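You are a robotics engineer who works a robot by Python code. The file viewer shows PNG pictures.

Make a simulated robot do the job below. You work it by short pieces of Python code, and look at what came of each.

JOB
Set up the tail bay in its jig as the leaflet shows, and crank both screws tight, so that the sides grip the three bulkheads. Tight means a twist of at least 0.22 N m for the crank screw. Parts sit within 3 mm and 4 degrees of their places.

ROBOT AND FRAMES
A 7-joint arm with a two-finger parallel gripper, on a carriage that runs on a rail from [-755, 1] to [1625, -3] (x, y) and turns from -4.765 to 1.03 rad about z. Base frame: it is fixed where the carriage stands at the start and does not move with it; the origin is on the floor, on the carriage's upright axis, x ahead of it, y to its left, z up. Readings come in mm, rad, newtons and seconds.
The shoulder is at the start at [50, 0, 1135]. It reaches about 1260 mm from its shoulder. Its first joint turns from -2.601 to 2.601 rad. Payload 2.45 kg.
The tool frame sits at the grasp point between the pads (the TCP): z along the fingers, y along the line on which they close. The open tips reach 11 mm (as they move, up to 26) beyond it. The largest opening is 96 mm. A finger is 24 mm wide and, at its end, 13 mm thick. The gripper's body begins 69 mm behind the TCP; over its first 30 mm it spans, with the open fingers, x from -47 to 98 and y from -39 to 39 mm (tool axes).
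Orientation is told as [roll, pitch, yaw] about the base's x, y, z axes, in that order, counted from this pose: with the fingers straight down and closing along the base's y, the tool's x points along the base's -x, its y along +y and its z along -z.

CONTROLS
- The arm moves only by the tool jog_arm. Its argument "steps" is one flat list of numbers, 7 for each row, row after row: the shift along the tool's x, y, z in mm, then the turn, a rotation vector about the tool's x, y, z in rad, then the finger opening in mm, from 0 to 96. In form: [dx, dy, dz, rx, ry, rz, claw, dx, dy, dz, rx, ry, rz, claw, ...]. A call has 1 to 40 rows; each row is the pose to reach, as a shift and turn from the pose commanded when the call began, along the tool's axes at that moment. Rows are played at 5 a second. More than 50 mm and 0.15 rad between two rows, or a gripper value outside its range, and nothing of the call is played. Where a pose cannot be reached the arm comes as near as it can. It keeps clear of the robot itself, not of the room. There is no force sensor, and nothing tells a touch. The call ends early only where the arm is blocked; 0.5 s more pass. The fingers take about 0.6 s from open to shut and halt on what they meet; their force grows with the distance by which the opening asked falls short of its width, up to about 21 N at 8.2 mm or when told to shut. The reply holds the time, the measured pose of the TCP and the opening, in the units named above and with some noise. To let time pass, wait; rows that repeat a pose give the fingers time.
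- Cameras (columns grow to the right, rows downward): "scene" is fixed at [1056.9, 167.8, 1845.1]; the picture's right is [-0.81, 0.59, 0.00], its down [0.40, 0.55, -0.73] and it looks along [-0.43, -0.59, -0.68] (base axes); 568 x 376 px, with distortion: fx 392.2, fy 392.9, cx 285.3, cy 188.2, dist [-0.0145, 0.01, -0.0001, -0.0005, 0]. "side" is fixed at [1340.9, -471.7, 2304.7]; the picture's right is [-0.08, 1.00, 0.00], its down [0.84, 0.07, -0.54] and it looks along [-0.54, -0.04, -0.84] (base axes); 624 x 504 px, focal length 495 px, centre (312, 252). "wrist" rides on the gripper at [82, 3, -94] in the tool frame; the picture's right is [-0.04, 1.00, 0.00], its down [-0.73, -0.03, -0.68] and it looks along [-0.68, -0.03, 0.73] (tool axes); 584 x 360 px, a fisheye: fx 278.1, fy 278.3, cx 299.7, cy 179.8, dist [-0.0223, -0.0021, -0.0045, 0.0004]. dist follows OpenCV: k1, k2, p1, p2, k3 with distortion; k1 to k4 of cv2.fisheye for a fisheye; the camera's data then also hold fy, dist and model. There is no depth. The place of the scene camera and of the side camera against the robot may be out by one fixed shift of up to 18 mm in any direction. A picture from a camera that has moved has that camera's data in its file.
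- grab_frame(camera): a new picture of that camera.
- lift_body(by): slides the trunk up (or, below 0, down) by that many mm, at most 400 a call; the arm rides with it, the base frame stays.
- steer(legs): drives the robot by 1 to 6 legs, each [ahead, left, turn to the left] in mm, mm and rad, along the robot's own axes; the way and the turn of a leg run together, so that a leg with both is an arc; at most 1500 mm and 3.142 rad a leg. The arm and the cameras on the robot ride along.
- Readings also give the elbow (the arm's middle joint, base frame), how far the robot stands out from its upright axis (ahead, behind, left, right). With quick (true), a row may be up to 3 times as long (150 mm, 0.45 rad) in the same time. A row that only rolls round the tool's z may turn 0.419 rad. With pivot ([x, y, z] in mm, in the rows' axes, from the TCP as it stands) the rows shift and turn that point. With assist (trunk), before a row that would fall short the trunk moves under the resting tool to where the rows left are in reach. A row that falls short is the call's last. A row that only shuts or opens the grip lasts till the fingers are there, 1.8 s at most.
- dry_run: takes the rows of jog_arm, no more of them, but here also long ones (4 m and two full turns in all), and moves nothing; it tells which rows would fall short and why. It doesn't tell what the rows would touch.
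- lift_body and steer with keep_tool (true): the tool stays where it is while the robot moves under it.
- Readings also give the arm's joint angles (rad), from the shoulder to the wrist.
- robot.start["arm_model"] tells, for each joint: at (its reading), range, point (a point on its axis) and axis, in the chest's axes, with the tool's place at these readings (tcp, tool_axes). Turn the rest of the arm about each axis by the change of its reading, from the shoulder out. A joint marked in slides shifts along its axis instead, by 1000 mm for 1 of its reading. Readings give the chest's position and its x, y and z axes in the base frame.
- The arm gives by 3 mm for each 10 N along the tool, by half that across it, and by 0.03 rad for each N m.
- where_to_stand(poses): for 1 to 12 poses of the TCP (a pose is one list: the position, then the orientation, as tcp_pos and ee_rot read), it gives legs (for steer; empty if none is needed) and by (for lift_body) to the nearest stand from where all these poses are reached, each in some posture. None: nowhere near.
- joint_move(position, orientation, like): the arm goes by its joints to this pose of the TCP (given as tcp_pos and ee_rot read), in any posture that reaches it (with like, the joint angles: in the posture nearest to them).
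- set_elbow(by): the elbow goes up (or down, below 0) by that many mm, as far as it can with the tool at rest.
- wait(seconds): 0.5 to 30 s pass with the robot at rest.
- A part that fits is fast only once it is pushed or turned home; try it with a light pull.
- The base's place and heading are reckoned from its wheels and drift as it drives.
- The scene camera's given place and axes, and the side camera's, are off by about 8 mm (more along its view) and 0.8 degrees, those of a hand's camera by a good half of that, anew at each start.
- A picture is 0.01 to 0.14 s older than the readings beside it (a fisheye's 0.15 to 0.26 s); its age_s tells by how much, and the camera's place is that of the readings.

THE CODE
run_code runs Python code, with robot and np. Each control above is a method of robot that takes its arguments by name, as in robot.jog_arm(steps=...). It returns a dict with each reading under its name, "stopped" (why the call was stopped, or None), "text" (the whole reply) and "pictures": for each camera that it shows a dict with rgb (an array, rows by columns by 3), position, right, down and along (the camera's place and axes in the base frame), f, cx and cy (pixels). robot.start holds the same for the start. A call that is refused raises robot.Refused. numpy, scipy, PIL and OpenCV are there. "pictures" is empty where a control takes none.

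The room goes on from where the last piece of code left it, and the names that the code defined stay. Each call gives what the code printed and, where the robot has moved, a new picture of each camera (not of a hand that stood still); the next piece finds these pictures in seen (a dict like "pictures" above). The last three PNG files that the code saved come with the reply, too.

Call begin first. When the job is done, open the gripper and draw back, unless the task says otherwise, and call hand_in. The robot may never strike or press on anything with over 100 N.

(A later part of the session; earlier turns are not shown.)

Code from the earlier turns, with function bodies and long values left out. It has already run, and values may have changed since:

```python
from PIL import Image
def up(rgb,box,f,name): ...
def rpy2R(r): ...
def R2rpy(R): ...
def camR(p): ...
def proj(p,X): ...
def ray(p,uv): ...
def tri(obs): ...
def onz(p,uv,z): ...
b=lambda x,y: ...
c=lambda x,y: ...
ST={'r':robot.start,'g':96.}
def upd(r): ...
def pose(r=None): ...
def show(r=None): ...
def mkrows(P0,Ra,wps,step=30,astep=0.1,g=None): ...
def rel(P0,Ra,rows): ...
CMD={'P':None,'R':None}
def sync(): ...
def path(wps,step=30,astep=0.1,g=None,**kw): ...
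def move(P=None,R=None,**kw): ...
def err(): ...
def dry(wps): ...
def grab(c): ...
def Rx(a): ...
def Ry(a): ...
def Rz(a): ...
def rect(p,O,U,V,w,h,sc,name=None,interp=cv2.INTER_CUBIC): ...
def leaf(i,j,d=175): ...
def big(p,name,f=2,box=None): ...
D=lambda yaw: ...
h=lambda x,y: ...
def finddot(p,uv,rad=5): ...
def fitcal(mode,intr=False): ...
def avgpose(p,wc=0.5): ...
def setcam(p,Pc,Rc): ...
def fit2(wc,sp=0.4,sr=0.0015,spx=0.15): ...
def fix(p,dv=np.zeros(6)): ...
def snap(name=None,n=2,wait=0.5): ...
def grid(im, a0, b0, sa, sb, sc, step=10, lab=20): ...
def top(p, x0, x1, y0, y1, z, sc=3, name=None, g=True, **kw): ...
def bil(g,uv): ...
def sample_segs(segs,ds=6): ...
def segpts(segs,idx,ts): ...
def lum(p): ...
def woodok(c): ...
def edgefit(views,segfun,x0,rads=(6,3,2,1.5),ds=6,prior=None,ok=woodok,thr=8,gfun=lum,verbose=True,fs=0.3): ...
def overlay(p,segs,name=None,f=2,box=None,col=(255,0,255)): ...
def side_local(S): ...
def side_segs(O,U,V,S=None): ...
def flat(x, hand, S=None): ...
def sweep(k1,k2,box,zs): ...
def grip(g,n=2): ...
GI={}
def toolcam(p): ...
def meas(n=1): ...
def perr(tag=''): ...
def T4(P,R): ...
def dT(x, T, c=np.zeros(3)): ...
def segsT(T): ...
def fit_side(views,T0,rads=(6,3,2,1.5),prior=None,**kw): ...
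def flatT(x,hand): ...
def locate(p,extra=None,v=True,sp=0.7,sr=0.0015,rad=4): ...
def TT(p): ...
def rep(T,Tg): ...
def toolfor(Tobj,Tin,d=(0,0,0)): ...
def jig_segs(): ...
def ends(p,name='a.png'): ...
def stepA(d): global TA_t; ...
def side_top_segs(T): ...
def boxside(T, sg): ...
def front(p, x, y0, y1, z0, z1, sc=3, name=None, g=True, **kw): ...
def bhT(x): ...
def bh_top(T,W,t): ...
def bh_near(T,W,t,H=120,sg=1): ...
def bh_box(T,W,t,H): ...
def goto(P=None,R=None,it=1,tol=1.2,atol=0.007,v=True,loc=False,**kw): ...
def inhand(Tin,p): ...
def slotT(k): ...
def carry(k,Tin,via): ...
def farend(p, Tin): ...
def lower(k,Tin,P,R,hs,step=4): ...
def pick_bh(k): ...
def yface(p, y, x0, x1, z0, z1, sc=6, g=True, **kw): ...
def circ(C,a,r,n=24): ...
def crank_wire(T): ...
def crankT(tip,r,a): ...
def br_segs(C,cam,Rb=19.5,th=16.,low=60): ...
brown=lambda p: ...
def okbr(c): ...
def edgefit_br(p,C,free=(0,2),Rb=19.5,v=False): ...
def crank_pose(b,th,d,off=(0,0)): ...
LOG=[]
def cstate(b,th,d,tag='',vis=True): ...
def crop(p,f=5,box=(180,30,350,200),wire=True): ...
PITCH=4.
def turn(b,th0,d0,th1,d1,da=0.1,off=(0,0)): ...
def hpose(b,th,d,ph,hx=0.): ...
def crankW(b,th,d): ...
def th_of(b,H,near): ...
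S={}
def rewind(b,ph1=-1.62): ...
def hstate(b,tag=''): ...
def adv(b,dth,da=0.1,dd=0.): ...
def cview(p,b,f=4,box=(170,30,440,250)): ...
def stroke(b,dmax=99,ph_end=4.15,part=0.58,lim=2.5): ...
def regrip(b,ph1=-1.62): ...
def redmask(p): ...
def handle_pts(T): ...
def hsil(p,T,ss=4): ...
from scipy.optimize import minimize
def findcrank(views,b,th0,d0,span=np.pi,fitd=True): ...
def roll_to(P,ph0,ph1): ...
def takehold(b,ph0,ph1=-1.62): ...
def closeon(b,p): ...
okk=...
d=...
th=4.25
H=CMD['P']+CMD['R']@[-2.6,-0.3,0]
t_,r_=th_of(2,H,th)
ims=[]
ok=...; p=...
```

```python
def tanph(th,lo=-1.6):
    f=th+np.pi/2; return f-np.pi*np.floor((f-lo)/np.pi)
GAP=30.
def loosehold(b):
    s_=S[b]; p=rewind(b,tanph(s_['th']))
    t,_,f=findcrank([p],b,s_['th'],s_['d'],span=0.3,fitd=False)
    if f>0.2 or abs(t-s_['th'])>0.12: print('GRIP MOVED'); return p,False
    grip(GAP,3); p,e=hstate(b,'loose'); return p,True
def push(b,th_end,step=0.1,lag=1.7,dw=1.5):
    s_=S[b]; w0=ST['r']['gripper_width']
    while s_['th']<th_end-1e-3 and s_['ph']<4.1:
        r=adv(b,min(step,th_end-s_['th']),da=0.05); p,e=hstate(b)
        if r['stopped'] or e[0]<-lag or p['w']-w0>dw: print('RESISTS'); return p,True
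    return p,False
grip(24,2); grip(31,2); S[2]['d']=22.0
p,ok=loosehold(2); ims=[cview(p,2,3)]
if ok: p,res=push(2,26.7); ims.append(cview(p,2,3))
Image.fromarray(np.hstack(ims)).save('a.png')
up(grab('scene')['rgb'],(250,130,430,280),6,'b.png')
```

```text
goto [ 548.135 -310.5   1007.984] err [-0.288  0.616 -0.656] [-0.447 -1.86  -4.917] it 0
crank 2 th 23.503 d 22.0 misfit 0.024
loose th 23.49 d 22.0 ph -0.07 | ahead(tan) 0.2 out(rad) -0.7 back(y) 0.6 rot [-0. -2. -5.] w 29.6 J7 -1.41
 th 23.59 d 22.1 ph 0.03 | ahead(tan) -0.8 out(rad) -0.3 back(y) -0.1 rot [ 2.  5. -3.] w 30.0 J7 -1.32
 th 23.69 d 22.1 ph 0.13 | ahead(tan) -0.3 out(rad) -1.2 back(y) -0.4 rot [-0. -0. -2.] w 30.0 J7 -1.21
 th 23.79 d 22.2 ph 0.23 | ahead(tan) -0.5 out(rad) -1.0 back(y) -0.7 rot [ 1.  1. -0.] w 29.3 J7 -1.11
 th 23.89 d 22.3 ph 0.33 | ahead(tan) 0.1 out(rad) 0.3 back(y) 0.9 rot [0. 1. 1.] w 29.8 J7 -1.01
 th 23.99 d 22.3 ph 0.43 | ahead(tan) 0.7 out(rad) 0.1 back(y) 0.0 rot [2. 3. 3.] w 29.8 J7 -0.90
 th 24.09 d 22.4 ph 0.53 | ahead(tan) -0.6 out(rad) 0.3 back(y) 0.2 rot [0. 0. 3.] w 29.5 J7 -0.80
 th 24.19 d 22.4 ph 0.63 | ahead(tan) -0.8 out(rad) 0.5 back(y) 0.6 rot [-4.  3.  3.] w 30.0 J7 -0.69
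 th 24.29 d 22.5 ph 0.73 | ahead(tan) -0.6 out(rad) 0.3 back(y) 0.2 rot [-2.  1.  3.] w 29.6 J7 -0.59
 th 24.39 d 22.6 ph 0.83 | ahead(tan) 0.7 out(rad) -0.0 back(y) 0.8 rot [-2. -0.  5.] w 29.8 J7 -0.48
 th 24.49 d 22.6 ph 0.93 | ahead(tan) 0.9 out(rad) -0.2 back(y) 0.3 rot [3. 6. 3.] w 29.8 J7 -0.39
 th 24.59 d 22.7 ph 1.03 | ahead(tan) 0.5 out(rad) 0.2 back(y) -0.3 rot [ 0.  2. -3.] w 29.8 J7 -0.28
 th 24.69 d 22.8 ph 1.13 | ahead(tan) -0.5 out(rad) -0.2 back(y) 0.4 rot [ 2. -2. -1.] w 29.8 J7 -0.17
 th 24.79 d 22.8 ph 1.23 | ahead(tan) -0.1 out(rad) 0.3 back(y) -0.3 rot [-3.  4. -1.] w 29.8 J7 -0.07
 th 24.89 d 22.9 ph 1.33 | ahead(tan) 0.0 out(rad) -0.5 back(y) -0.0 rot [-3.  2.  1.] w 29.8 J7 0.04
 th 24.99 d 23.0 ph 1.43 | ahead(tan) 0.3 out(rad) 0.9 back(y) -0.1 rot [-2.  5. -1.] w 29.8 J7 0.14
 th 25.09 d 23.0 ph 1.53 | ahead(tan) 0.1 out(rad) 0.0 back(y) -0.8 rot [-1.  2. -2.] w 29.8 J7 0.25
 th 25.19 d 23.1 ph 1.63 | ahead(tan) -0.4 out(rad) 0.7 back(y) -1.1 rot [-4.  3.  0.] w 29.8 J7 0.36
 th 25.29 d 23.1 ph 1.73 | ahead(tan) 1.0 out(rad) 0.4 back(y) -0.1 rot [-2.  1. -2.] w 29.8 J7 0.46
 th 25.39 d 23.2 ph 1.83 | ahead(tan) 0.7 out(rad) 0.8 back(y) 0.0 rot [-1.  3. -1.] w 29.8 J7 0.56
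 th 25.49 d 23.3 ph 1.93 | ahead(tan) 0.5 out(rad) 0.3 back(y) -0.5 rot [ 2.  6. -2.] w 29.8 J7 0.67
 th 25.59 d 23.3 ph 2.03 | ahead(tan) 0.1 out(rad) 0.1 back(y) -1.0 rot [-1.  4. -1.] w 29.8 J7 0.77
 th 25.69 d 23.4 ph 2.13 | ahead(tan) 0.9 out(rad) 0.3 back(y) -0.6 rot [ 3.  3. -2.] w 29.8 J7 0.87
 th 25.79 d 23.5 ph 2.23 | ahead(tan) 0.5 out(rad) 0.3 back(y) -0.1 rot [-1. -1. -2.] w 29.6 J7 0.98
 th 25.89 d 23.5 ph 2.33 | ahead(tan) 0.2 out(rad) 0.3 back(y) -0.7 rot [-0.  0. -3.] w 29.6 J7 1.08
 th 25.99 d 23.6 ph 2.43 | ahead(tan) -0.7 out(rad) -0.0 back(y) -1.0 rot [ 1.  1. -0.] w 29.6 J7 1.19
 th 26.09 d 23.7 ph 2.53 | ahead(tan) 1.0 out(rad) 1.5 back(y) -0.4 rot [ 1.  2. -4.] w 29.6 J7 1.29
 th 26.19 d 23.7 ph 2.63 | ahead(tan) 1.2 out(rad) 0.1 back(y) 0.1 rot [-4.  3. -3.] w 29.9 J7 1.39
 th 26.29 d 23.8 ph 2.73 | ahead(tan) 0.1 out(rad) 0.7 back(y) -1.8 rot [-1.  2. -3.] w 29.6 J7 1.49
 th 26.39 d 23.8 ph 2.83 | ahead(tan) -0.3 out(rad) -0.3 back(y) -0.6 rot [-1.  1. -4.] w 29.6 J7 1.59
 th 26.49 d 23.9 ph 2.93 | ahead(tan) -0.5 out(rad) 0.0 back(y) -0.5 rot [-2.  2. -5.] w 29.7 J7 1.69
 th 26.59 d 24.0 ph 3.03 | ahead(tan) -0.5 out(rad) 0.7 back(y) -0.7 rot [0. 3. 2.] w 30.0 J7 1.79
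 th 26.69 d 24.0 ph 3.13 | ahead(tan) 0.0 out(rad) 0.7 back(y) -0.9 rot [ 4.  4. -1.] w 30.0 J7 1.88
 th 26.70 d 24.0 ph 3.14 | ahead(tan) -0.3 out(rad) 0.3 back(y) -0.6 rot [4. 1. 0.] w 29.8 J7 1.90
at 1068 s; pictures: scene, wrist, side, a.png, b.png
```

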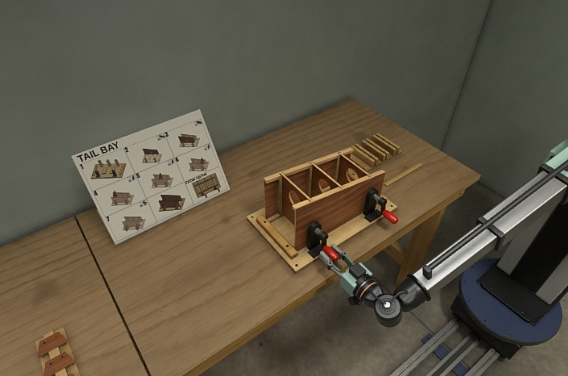

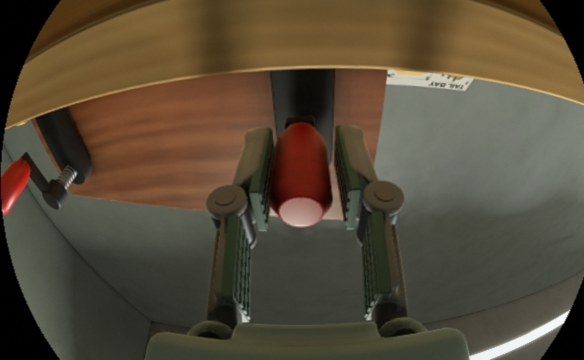

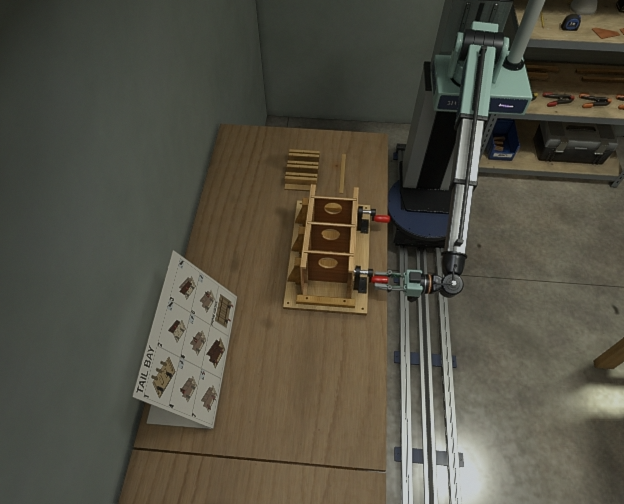

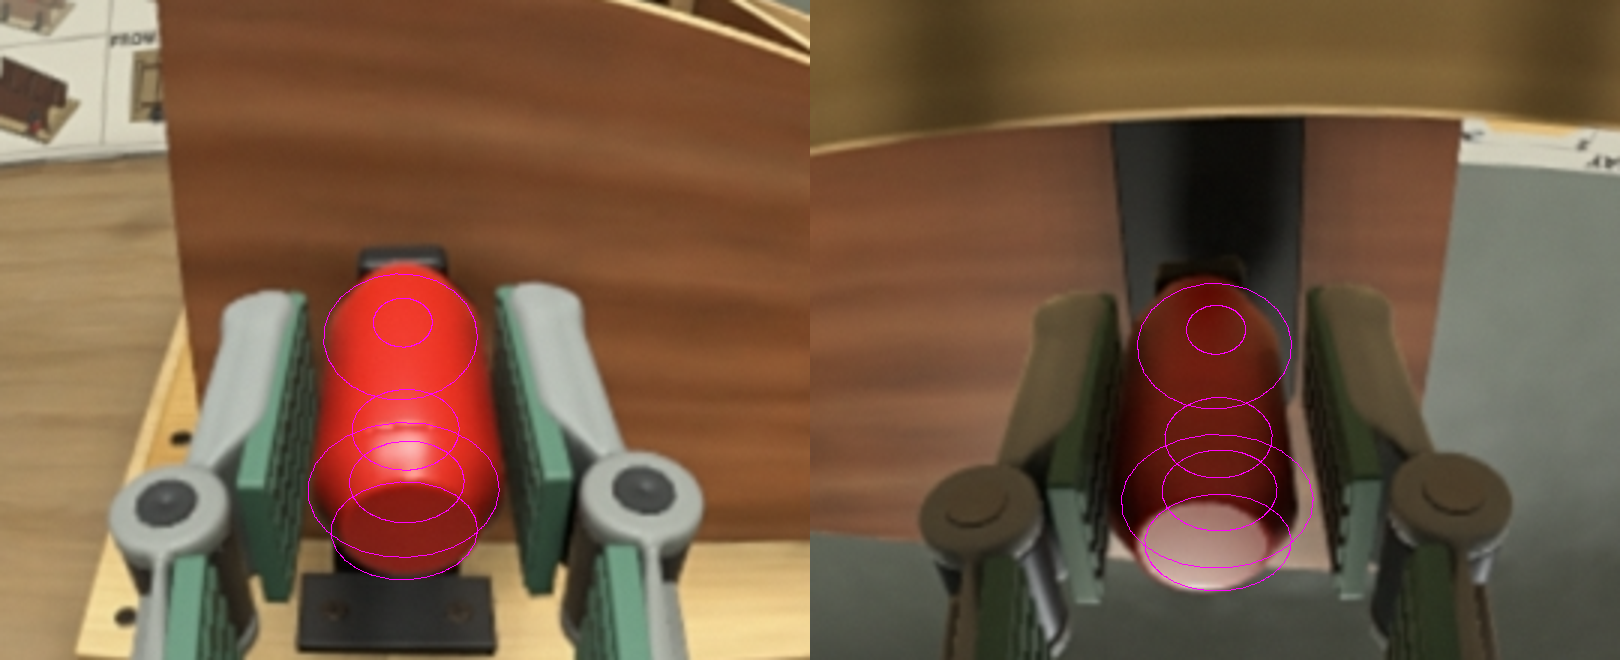

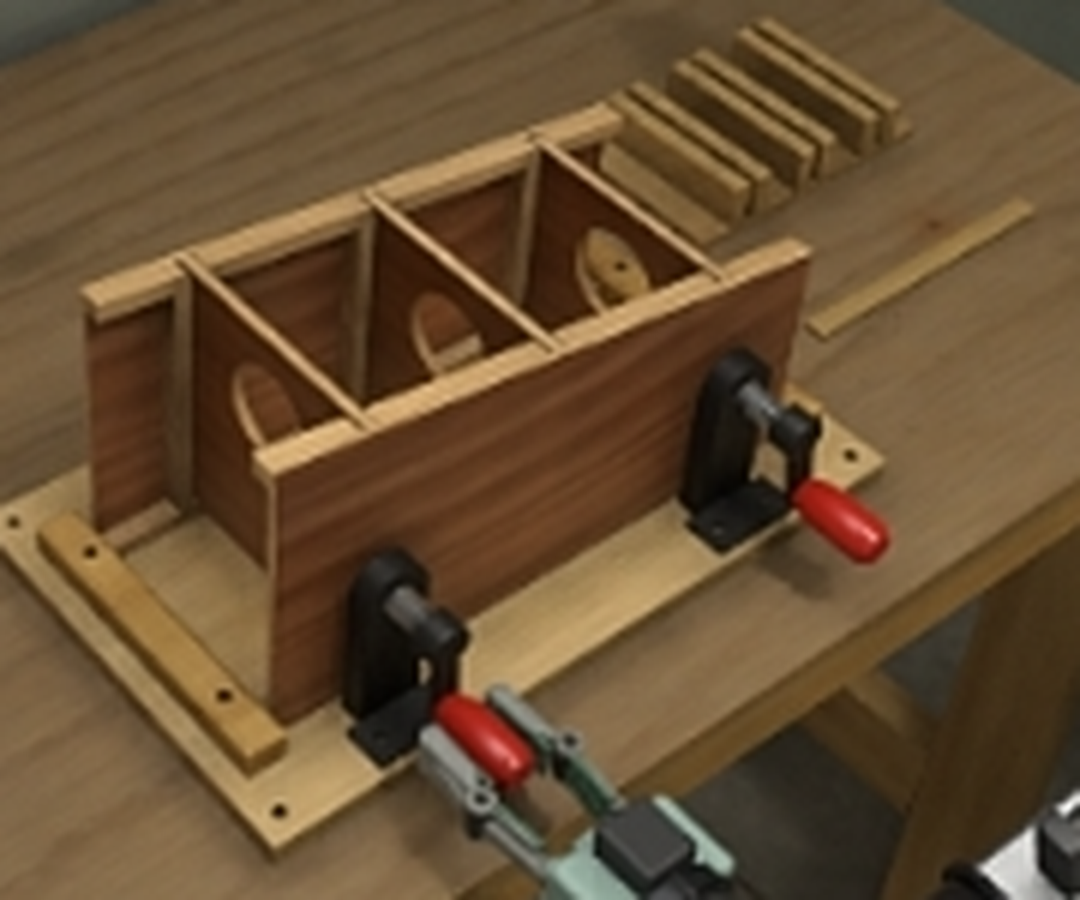

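```python
def leave(b):
    s_=S[b]; grip(44,2); P=CMD['P'].copy(); P[1]=-240; move(P,step=12)
    roll_to([P[0],-240,max(P[2],940)],s_['ph'],0)
def comeloose(b):
    s_=S[b]; ph=tanph(s_['th']); P,R=hpose(b,s_['th'],s_['d'],ph)
    move([P[0],-240,P[2]],step=22); roll_to([P[0],-245,P[2]],0,ph); grip(46)
    p=goto([P[0],-252,P[2]],R,tol=1.0)
    t,_,f=findcrank([p],b,s_['th'],s_['d'],span=1.2,fitd=False)
    if f>0.25: print('GRIP NOT FOUND'); return p,False
    s_['th']=t; s_['ph']=ph=tanph(t,ph-1.5); P,R=hpose(b,t,s_['d'],ph); move([P[0],-255,P[2]],R); p=goto(P,R,step=10,tol=1.0)
    t,_,f=findcrank([p],b,s_['th'],s_['d'],span=0.3,fitd=False)
    if f>0.2 or abs(t-s_['th'])>0.12: print('GRIP MOVED'); return p,False
    grip(GAP,3); p,e=hstate(b,'loose'); return p,True
S[2]['th']-=0.04
leave(2); S[1]['d']=20.5
p,ok=comeloose(1); ims=[cview(p,1,3)]
if ok:
    p,res=push(1,23.6,step=0.2); ims.append(cview(p,1,3))
    if not res:
        S[1]['th']-=0.04; S[1]['ph']-=0.04
        p,ok=loosehold(1); ims.append(cview(p,1,3))
        if ok: p,res=push(1,26.3,step=0.1); ims.append(cview(p,1,3))
while len(ims)<4: ims.append(0*ims[0])
Image.fromarray(np.vstack([np.hstack(ims[:2]),np.hstack(ims[2:])])).save('a.png')
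up(grab('scene')['rgb'],(250,130,430,280),6,'b.png')
```

```text
goto [ 295.823 -252.     918.904] err [ 0.268 -0.38   0.332] [-3.775  1.241 -0.643] it 0
crank 1 th 20.230 d 20.5 misfit 0.031
goto [ 296.276 -309.     918.815] err [ 0.779 -0.814 -0.533] [-1.614 -0.181 -0.234] it 1
crank 1 th 20.220 d 20.5 misfit 0.020
loose th 20.23 d 20.5 ph -0.19 | ahead(tan) 0.7 out(rad) -0.4 back(y) -0.6 rot [-2. -1. -2.] w 29.7 J7 -1.31
 th 20.43 d 20.6 ph 0.01 | ahead(tan) 0.8 out(rad) -0.5 back(y) 0.5 rot [ 2.  6. -3.] w 30.1 J7 -1.12
 th 20.63 d 20.8 ph 0.21 | ahead(tan) -0.1 out(rad) -0.2 back(y) -0.7 rot [-1.  1. -5.] w 29.4 J7 -0.93
 th 20.83 d 20.9 ph 0.41 | ahead(tan) -0.2 out(rad) -0.4 back(y) 0.1 rot [-1.  5. -1.] w 29.4 J7 -0.73
 th 21.03 d 21.0 ph 0.61 | ahead(tan) 0.7 out(rad) 0.3 back(y) -0.4 rot [ 2.  4. -1.] w 29.8 J7 -0.55
 th 21.23 d 21.1 ph 0.81 | ahead(tan) 0.7 out(rad) 0.9 back(y) 0.1 rot [-0. -3. -3.] w 29.8 J7 -0.35
 th 21.43 d 21.3 ph 1.01 | ahead(tan) 0.2 out(rad) 0.5 back(y) 0.0 rot [ 5.  3. -5.] w 29.8 J7 -0.17
 th 21.63 d 21.4 ph 1.21 | ahead(tan) -0.3 out(rad) 0.6 back(y) -0.8 rot [-1.  3.  0.] w 29.8 J7 0.02
 th 21.83 d 21.5 ph 1.41 | ahead(tan) -0.5 out(rad) 0.3 back(y) -0.4 rot [ 3.  6. -0.] w 29.8 J7 0.20
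 th 22.03 d 21.6 ph 1.61 | ahead(tan) -0.6 out(rad) -0.5 back(y) -0.8 rot [3. 3. 2.] w 29.8 J7 0.39
 th 22.23 d 21.8 ph 1.81 | ahead(tan) -1.6 out(rad) 0.9 back(y) 0.2 rot [2. 0. 1.] w 29.8 J7 0.59
 th 22.43 d 21.9 ph 2.01 | ahead(tan) -1.5 out(rad) 0.3 back(y) 1.1 rot [ 1.  3. -1.] w 29.8 J7 0.77
 th 22.63 d 22.0 ph 2.21 | ahead(tan) -0.4 out(rad) 1.7 back(y) 0.4 rot [6. 3. 2.] w 29.8 J7 0.96
 th 22.83 d 22.2 ph 2.41 | ahead(tan) 0.0 out(rad) 0.4 back(y) -0.4 rot [-2.  2.  2.] w 29.8 J7 1.16
 th 23.03 d 22.3 ph 2.61 | ahead(tan) -1.0 out(rad) 0.6 back(y) 0.2 rot [ 5.  3. -1.] w 29.8 J7 1.35
 th 23.23 d 22.4 ph 2.81 | ahead(tan) -0.9 out(rad) -0.0 back(y) 0.2 rot [4. 8. 3.] w 29.8 J7 1.55
 th 23.43 d 22.5 ph 3.01 | ahead(tan) -0.6 out(rad) 0.3 back(y) -1.0 rot [-2.  1. -1.] w 29.8 J7 1.75
 th 23.60 d 22.6 ph 3.18 | ahead(tan) -0.9 out(rad) -0.0 back(y) -1.4 rot [-1.  3.  2.] w 29.8 J7 1.93
goto [ 304.888 -311.146 1008.   ] err [0.684 0.025 0.629] [3.973 3.544 1.524] it 0
crank 1 th 23.585 d 22.6 misfit 0.020
loose th 23.56 d 22.6 ph -0.00 | ahead(tan) -0.6 out(rad) 0.6 back(y) 0.1 rot [4. 3. 2.] w 29.5 J7 -1.26
 th 23.66 d 22.7 ph 0.10 | ahead(tan) -0.3 out(rad) 0.1 back(y) 0.4 rot [3. 6. 3.] w 30.1 J7 -1.16
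 th 23.76 d 22.8 ph 0.20 | ahead(tan) -0.7 out(rad) -0.2 back(y) 1.3 rot [-2.  4.  4.] w 30.1 J7 -1.05
 th 23.86 d 22.8 ph 0.30 | ahead(tan) -1.4 out(rad) -0.6 back(y) -0.0 rot [-2.  3. -2.] w 29.5 J7 -0.95
 th 23.96 d 22.9 ph 0.40 | ahead(tan) -1.8 out(rad) -0.4 back(y) -0.3 rot [ 3.  7. -3.] w 30.2 J7 -0.85
RESISTS
at 1133 s; pictures: scene, wrist, side, a.png, b.png
```

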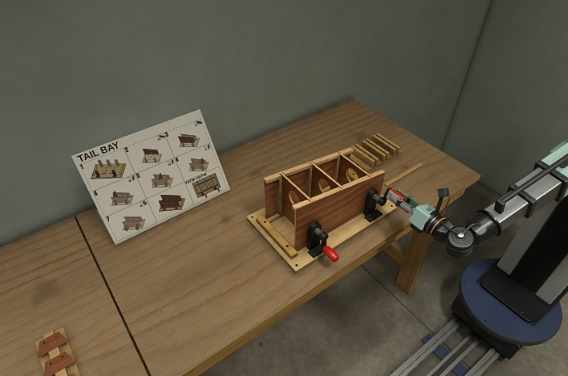

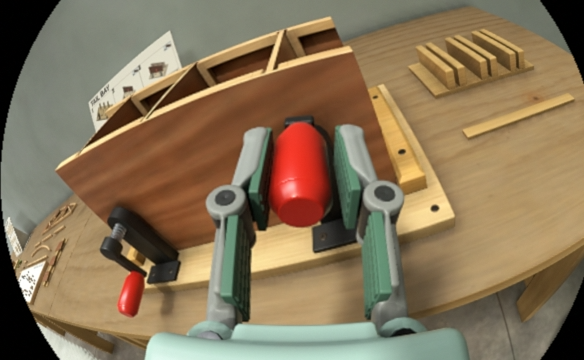

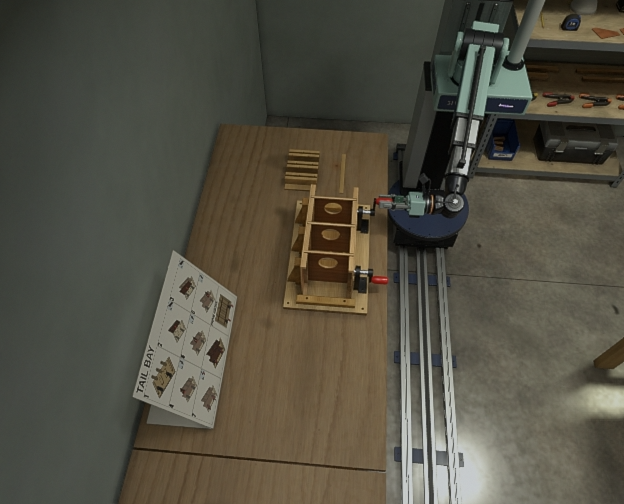

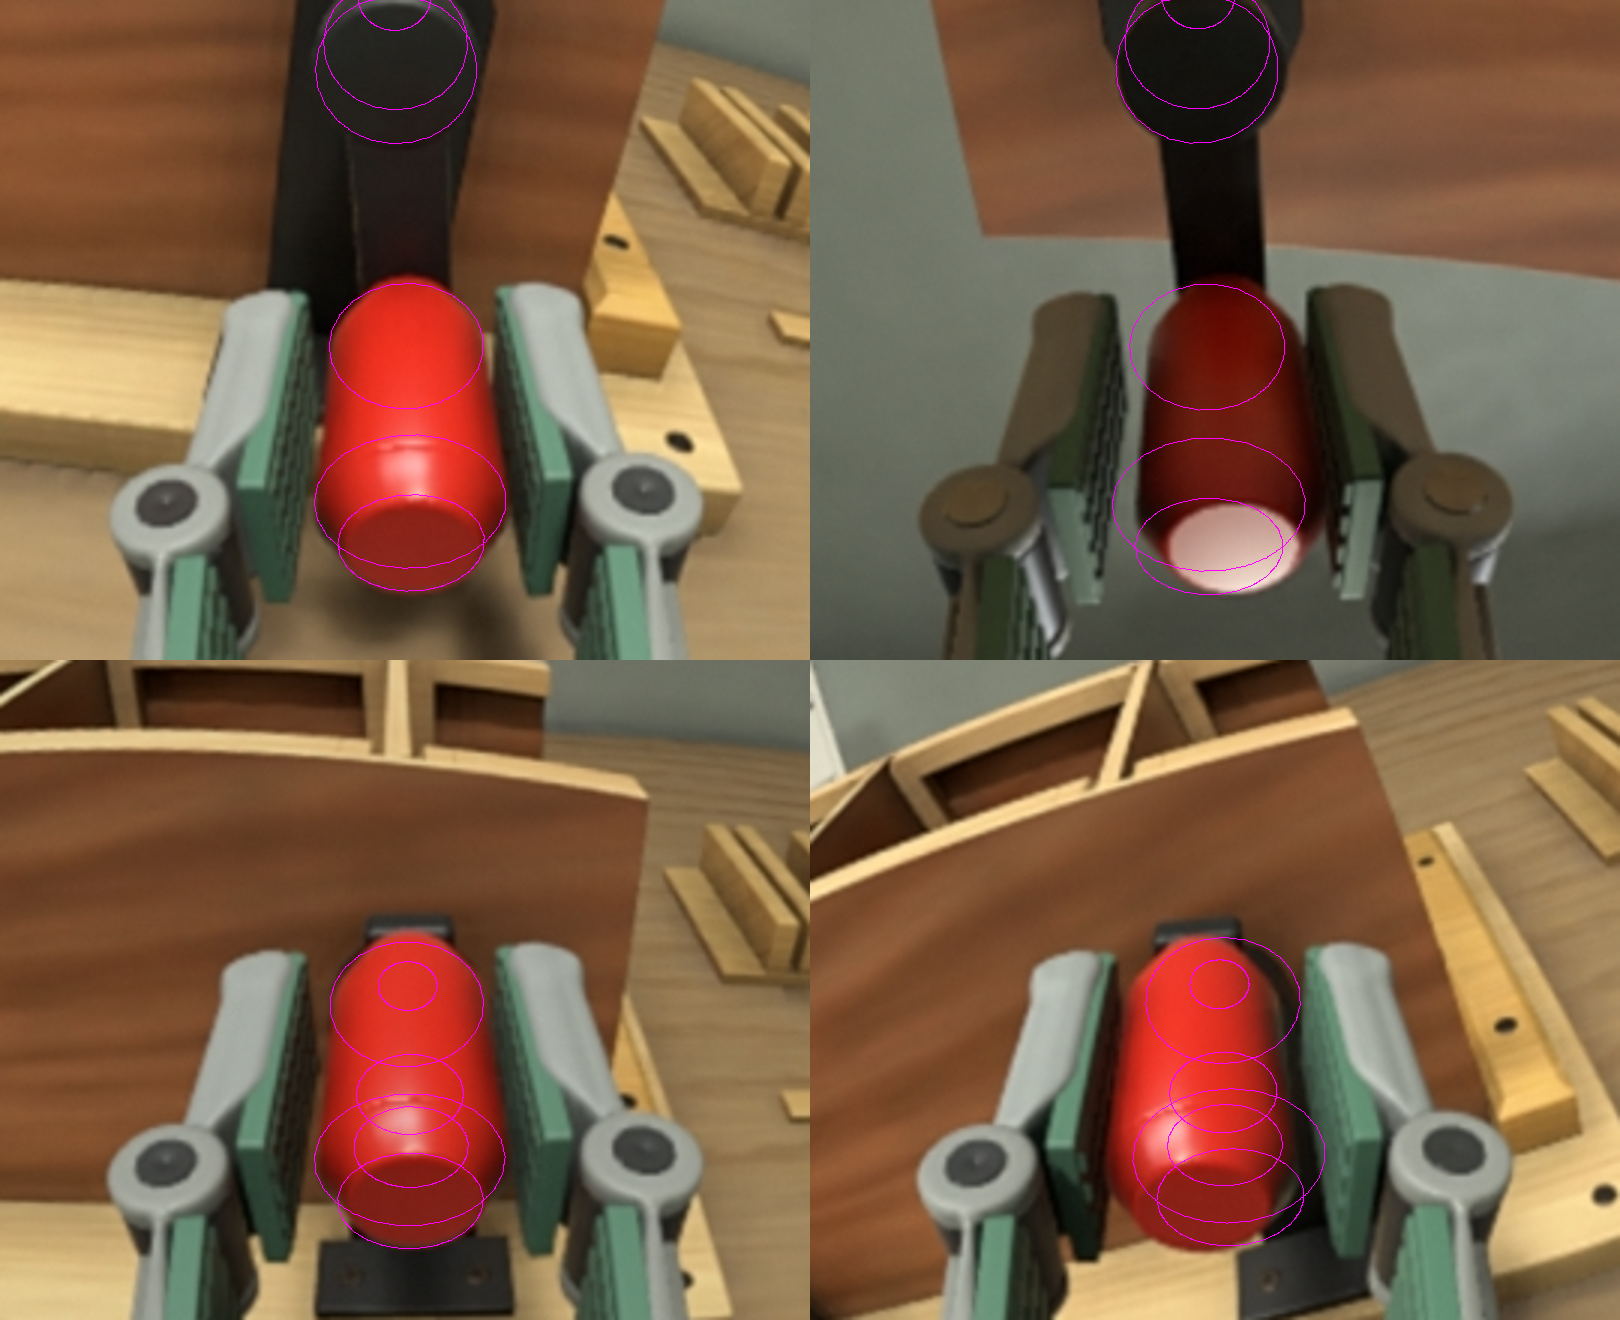

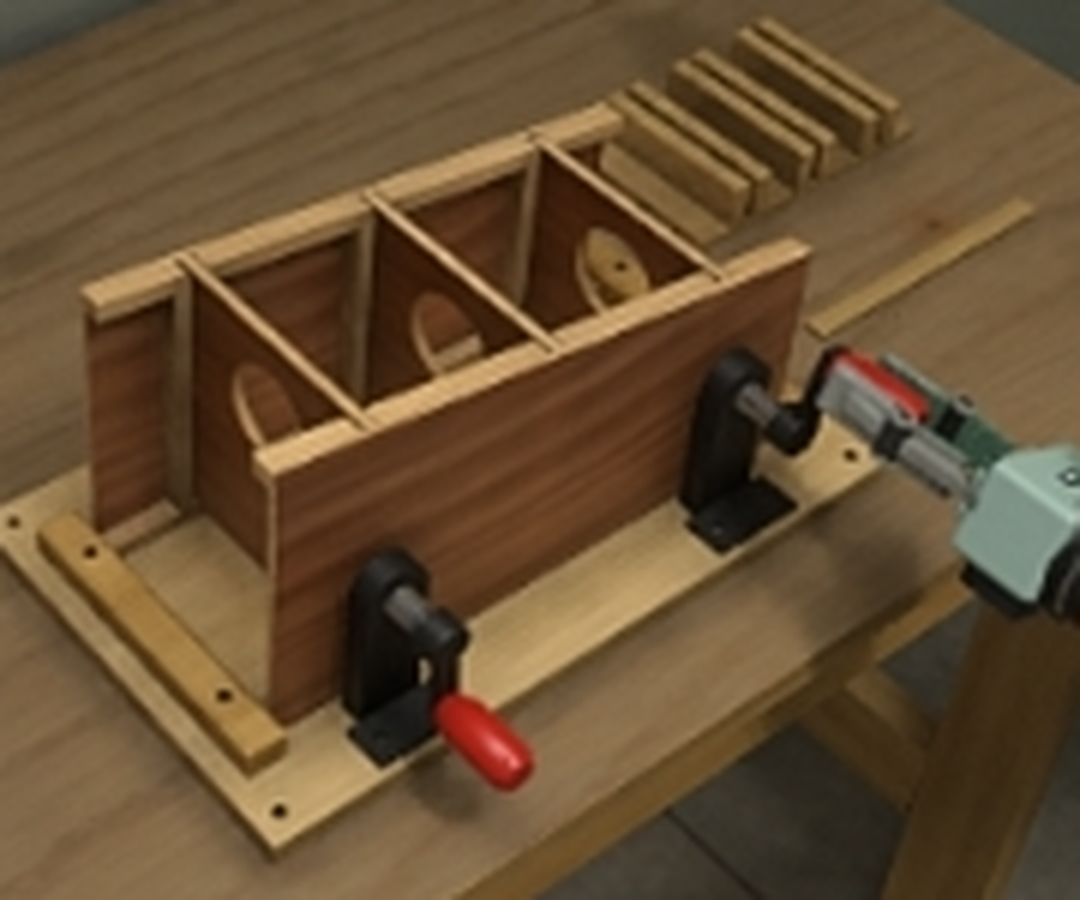

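```python
def knuck(p):
    # centre columns of the two dark knuckle discs
    g=p['rgb'].astype(float).mean(2); out=[]
    for (cx,cy) in((225.5,197.5),(384.5,194)):
        def sc(x):
            an=np.linspace(0,2*np.pi,48,endpoint=False); f=lambda k:bil(g[170:225,int(cx)-30:int(cx)+30],np.c_[x[0]-int(cx)+30+k*10.3*np.cos(an),x[1]-170+k*8.6*np.sin(an)])
            return -np.abs(f(1.12)-f(0.88)).mean()
        c=[(sc([cx+a,cy+b_]),a,b_) for a in np.arange(-5,5.1,1) for b_ in(-1,0,1)]; _,a,b_=min(c)
        o=minimize(sc,[cx+a,cy+b_],method='Nelder-Mead',options=dict(initial_simplex=[[cx+a,cy+b_],[cx+a+.5,cy+b_],[cx+a,cy+b_+.5]],xatol=.02)); out.append(o.x[0])
    return np.array(out)
for b_,s_,p in LOG[-5:]: print(round(s_['th'],2),knuck(p),p['w'])
for dth in(-0.03,-0.02,0.01,-0.02,0.02,0.04,0.1):
    adv(1,dth); p,e=hstate(1); print('    knuckles',knuck(p))
```

```text
23.56 [224.817 384.216] 29.5
23.66 [224.474 384.454] 30.1
23.76 [224.784 384.211] 30.1
23.86 [224.844 384.205] 29.5
23.96 [224.773 384.206] 30.2
 th 23.93 d 22.9 ph 0.37 | ahead(tan) -1.1 out(rad) -0.4 back(y) 0.4 rot [-1. -0. -1.] w 30.2 J7 -0.87
    knuckles [224.837 384.209]
 th 23.91 d 22.9 ph 0.35 | ahead(tan) -0.3 out(rad) -0.4 back(y) 0.5 rot [ 1. -1. -1.] w 30.2 J7 -0.89
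    knuckles [224.823 384.21 ]
 th 23.92 d 22.9 ph 0.36 | ahead(tan) -0.1 out(rad) 0.1 back(y) -0.0 rot [-4.  2. -4.] w 30.2 J7 -0.88
    knuckles [224.829 384.21 ]
 th 23.90 d 22.9 ph 0.34 | ahead(tan) 0.1 out(rad) 0.7 back(y) -0.1 rot [-0.  2. -2.] w 30.2 J7 -0.90
    knuckles [224.805 384.207]
 th 23.92 d 22.9 ph 0.36 | ahead(tan) 0.0 out(rad) -1.5 back(y) -0.8 rot [ 2.  6. -1.] w 30.2 J7 -0.89
    knuckles [224.837 384.196]
 th 23.96 d 22.9 ph 0.40 | ahead(tan) -0.4 out(rad) -1.1 back(y) 0.2 rot [ 2.  2. -1.] w 30.2 J7 -0.84
    knuckles [224.762 384.233]
 th 24.06 d 23.0 ph 0.50 | ahead(tan) 0.3 out(rad) -1.0 back(y) -0.2 rot [ 2.  1. -2.] w 30.2 J7 -0.74
    knuckles [224.717 384.286]
at 1141 s; pictures: scene, wrist, side
```

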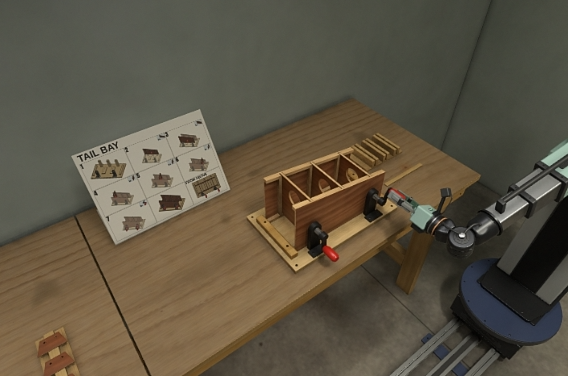

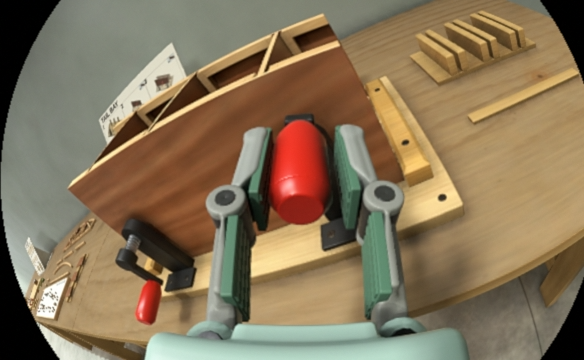

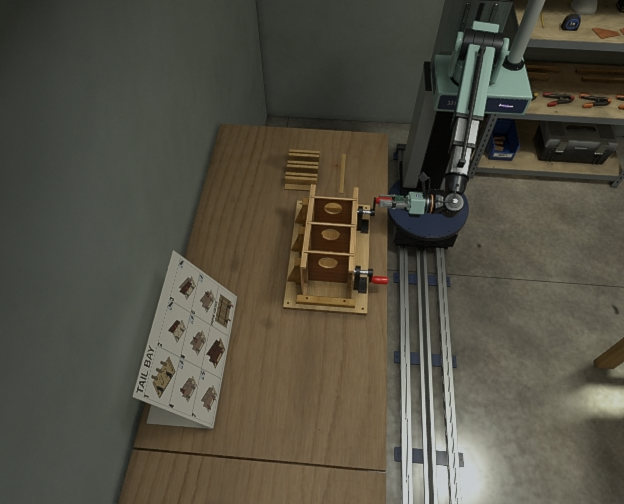

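```python
print('28mm',knuck(GI[28]),np.diff(knuck(GI[28])))
K0=159.38
def push(b,th_end,step=0.1,lag=2.6,dk=2.0):
    s_=S[b]
    while s_['th']<th_end-1e-3 and s_['ph']<4.1:
        r=adv(b,min(step,th_end-s_['th']),da=0.05); p=snap(n=1); e=p['Pt']-CMD['P']
        tan=np.cross([0,-1,0],Ry(-s_['th'])@[-1,0,0]); k=knuck(p); dK=k[1]-k[0]-K0; LOG.append((b,dict(s_),p))
        print('th %.2f d %.1f lag %.1f w %.1f spread %+.2f px (mid %.2f)'%(s_['th'],s_['d'],-e@tan,p['w'],dK,k.mean()))
        if r['stopped'] or -e@tan>lag or dK>dk: print('RESISTS'); return p,True
    return p,False
p,res=push(1,26.7)
Image.fromarray(cview(p,1,3)).save('a.png')
up(grab('scene')['rgb'],(250,130,430,280),6,'b.png')
```

```text
28mm [227.538 381.64 ] [154.102]
th 24.16 d 23.0 lag 0.8 w 29.5 spread -0.06 px (mid 304.53)
th 24.26 d 23.1 lag 0.2 w 29.9 spread -0.03 px (mid 304.52)
th 24.36 d 23.2 lag -1.2 w 29.9 spread -0.11 px (mid 304.50)
th 24.46 d 23.2 lag 0.4 w 29.9 spread -0.11 px (mid 304.46)
th 24.56 d 23.3 lag 0.3 w 29.9 spread -0.22 px (mid 304.55)
th 24.66 d 23.3 lag 0.1 w 29.9 spread -0.25 px (mid 304.62)
th 24.76 d 23.4 lag 0.0 w 29.9 spread -0.27 px (mid 304.68)
th 24.86 d 23.5 lag -0.8 w 29.9 spread -0.36 px (mid 304.77)
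th 24.96 d 23.5 lag -1.0 w 29.9 spread +5.64 px (mid 301.83)
RESISTS
at 1154 s; pictures: scene, wrist, side, a.png, b.png
```

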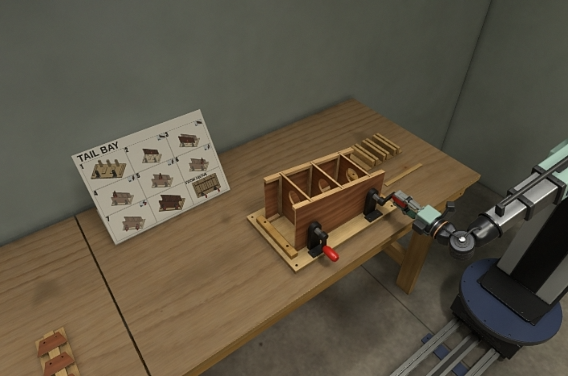

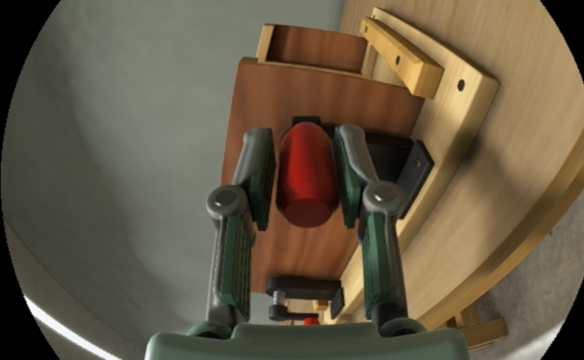

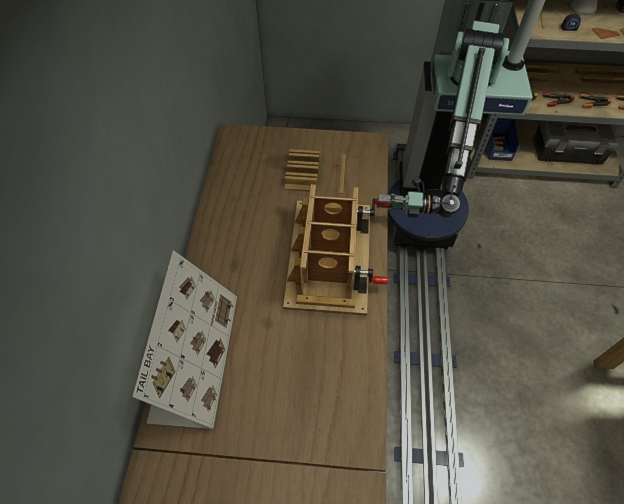

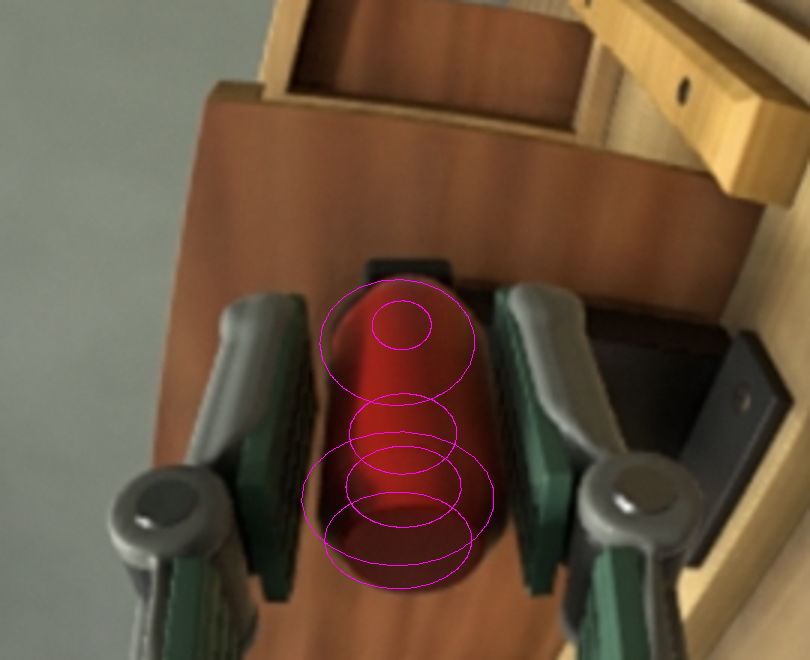

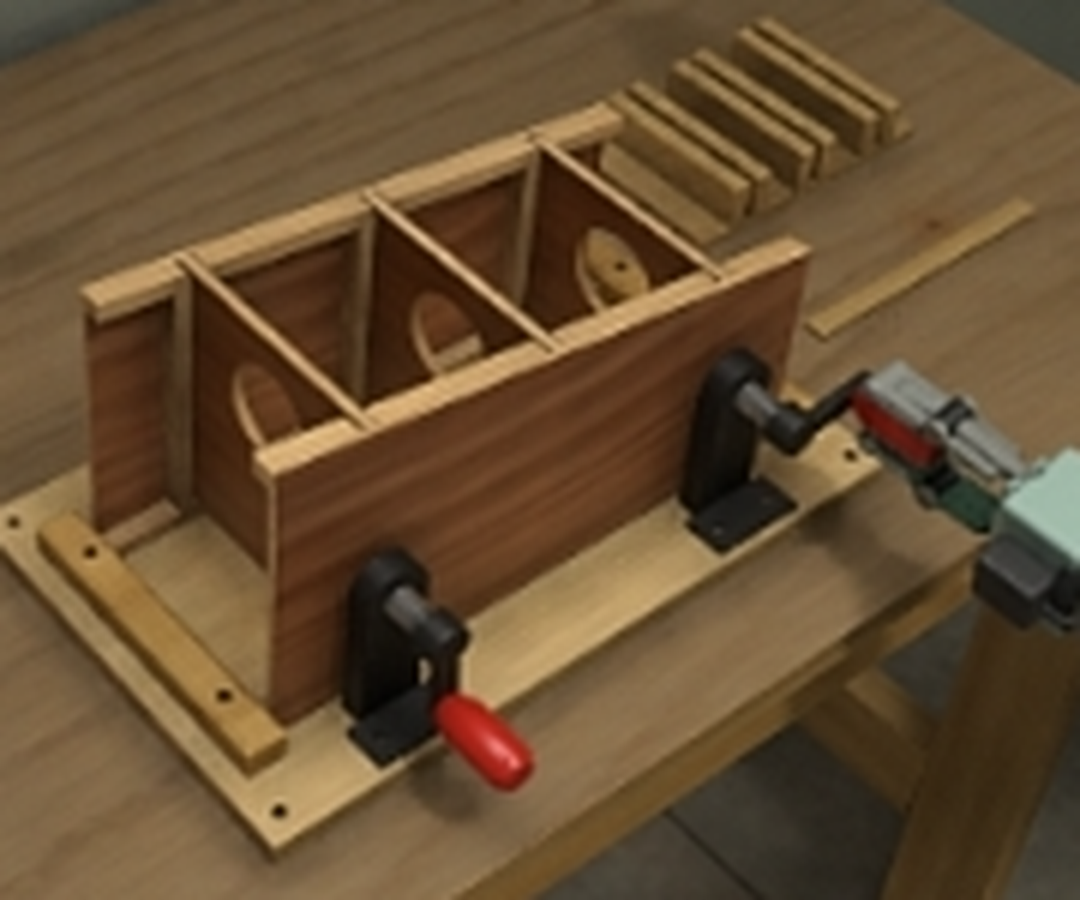

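```python
def push(b,th_end,step=0.1,lag=2.6,wmax=30.9):
    s_=S[b]
    while s_['th']<th_end-1e-3 and s_['ph']<4.1:
        r=adv(b,min(step,th_end-s_['th']),da=0.05); p=snap(n=1); e=p['Pt']-CMD['P']
        tan=np.cross([0,-1,0],Ry(-s_['th'])@[-1,0,0]); k=knuck(p); dK=k[1]-k[0]-K0; LOG.append((b,dict(s_),p))
        print('th %.2f d %.1f lag %.1f w %.1f spread %+.2f px (mid %.2f)'%(s_['th'],s_['d'],-e@tan,p['w'],dK,k.mean()))
        if r['stopped'] or -e@tan>lag or p['w']>wmax: print('RESISTS'); return p,True
    return p,False
p,res=push(1,26.7)
Image.fromarray(cview(p,1,3)).save('a.png')
up(grab('scene')['rgb'],(250,130,430,280),6,'b.png')
```

```text
th 25.06 d 23.6 lag -0.5 w 29.9 spread +5.80 px (mid 301.58)
th 25.16 d 23.7 lag -0.8 w 29.9 spread +15.45 px (mid 306.49)
th 25.26 d 23.7 lag -0.1 w 29.9 spread +6.62 px (mid 301.90)
th 25.36 d 23.8 lag -0.7 w 29.6 spread +5.17 px (mid 301.31)
th 25.46 d 23.9 lag 0.8 w 29.6 spread +2.02 px (mid 302.78)
th 25.56 d 23.9 lag 0.5 w 29.8 spread +2.24 px (mid 302.55)
th 25.66 d 24.0 lag 0.1 w 29.8 spread +3.18 px (mid 302.83)
th 25.76 d 24.0 lag -0.0 w 29.8 spread +3.13 px (mid 302.75)
th 25.86 d 24.1 lag -0.4 w 29.8 spread +2.60 px (mid 302.91)
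th 25.96 d 24.2 lag 0.1 w 29.9 spread +2.52 px (mid 303.00)
th 26.06 d 24.2 lag -0.5 w 30.0 spread +10.32 px (mid 306.07)
th 26.16 d 24.3 lag 0.2 w 29.7 spread +9.04 px (mid 306.33)
th 26.26 d 24.4 lag -0.9 w 29.3 spread +2.63 px (mid 302.55)
th 26.36 d 24.4 lag -1.5 w 29.9 spread +3.26 px (mid 302.95)
th 26.46 d 24.5 lag -1.4 w 29.7 spread +2.08 px (mid 302.84)
th 26.56 d 24.6 lag 0.0 w 30.0 spread +3.97 px (mid 303.61)
th 26.66 d 24.6 lag -0.2 w 30.0 spread +11.44 px (mid 307.50)
th 26.70 d 24.6 lag -0.2 w 30.0 spread +9.39 px (mid 306.70)
at 1179 s; pictures: scene, wrist, side, a.png, b.png
```

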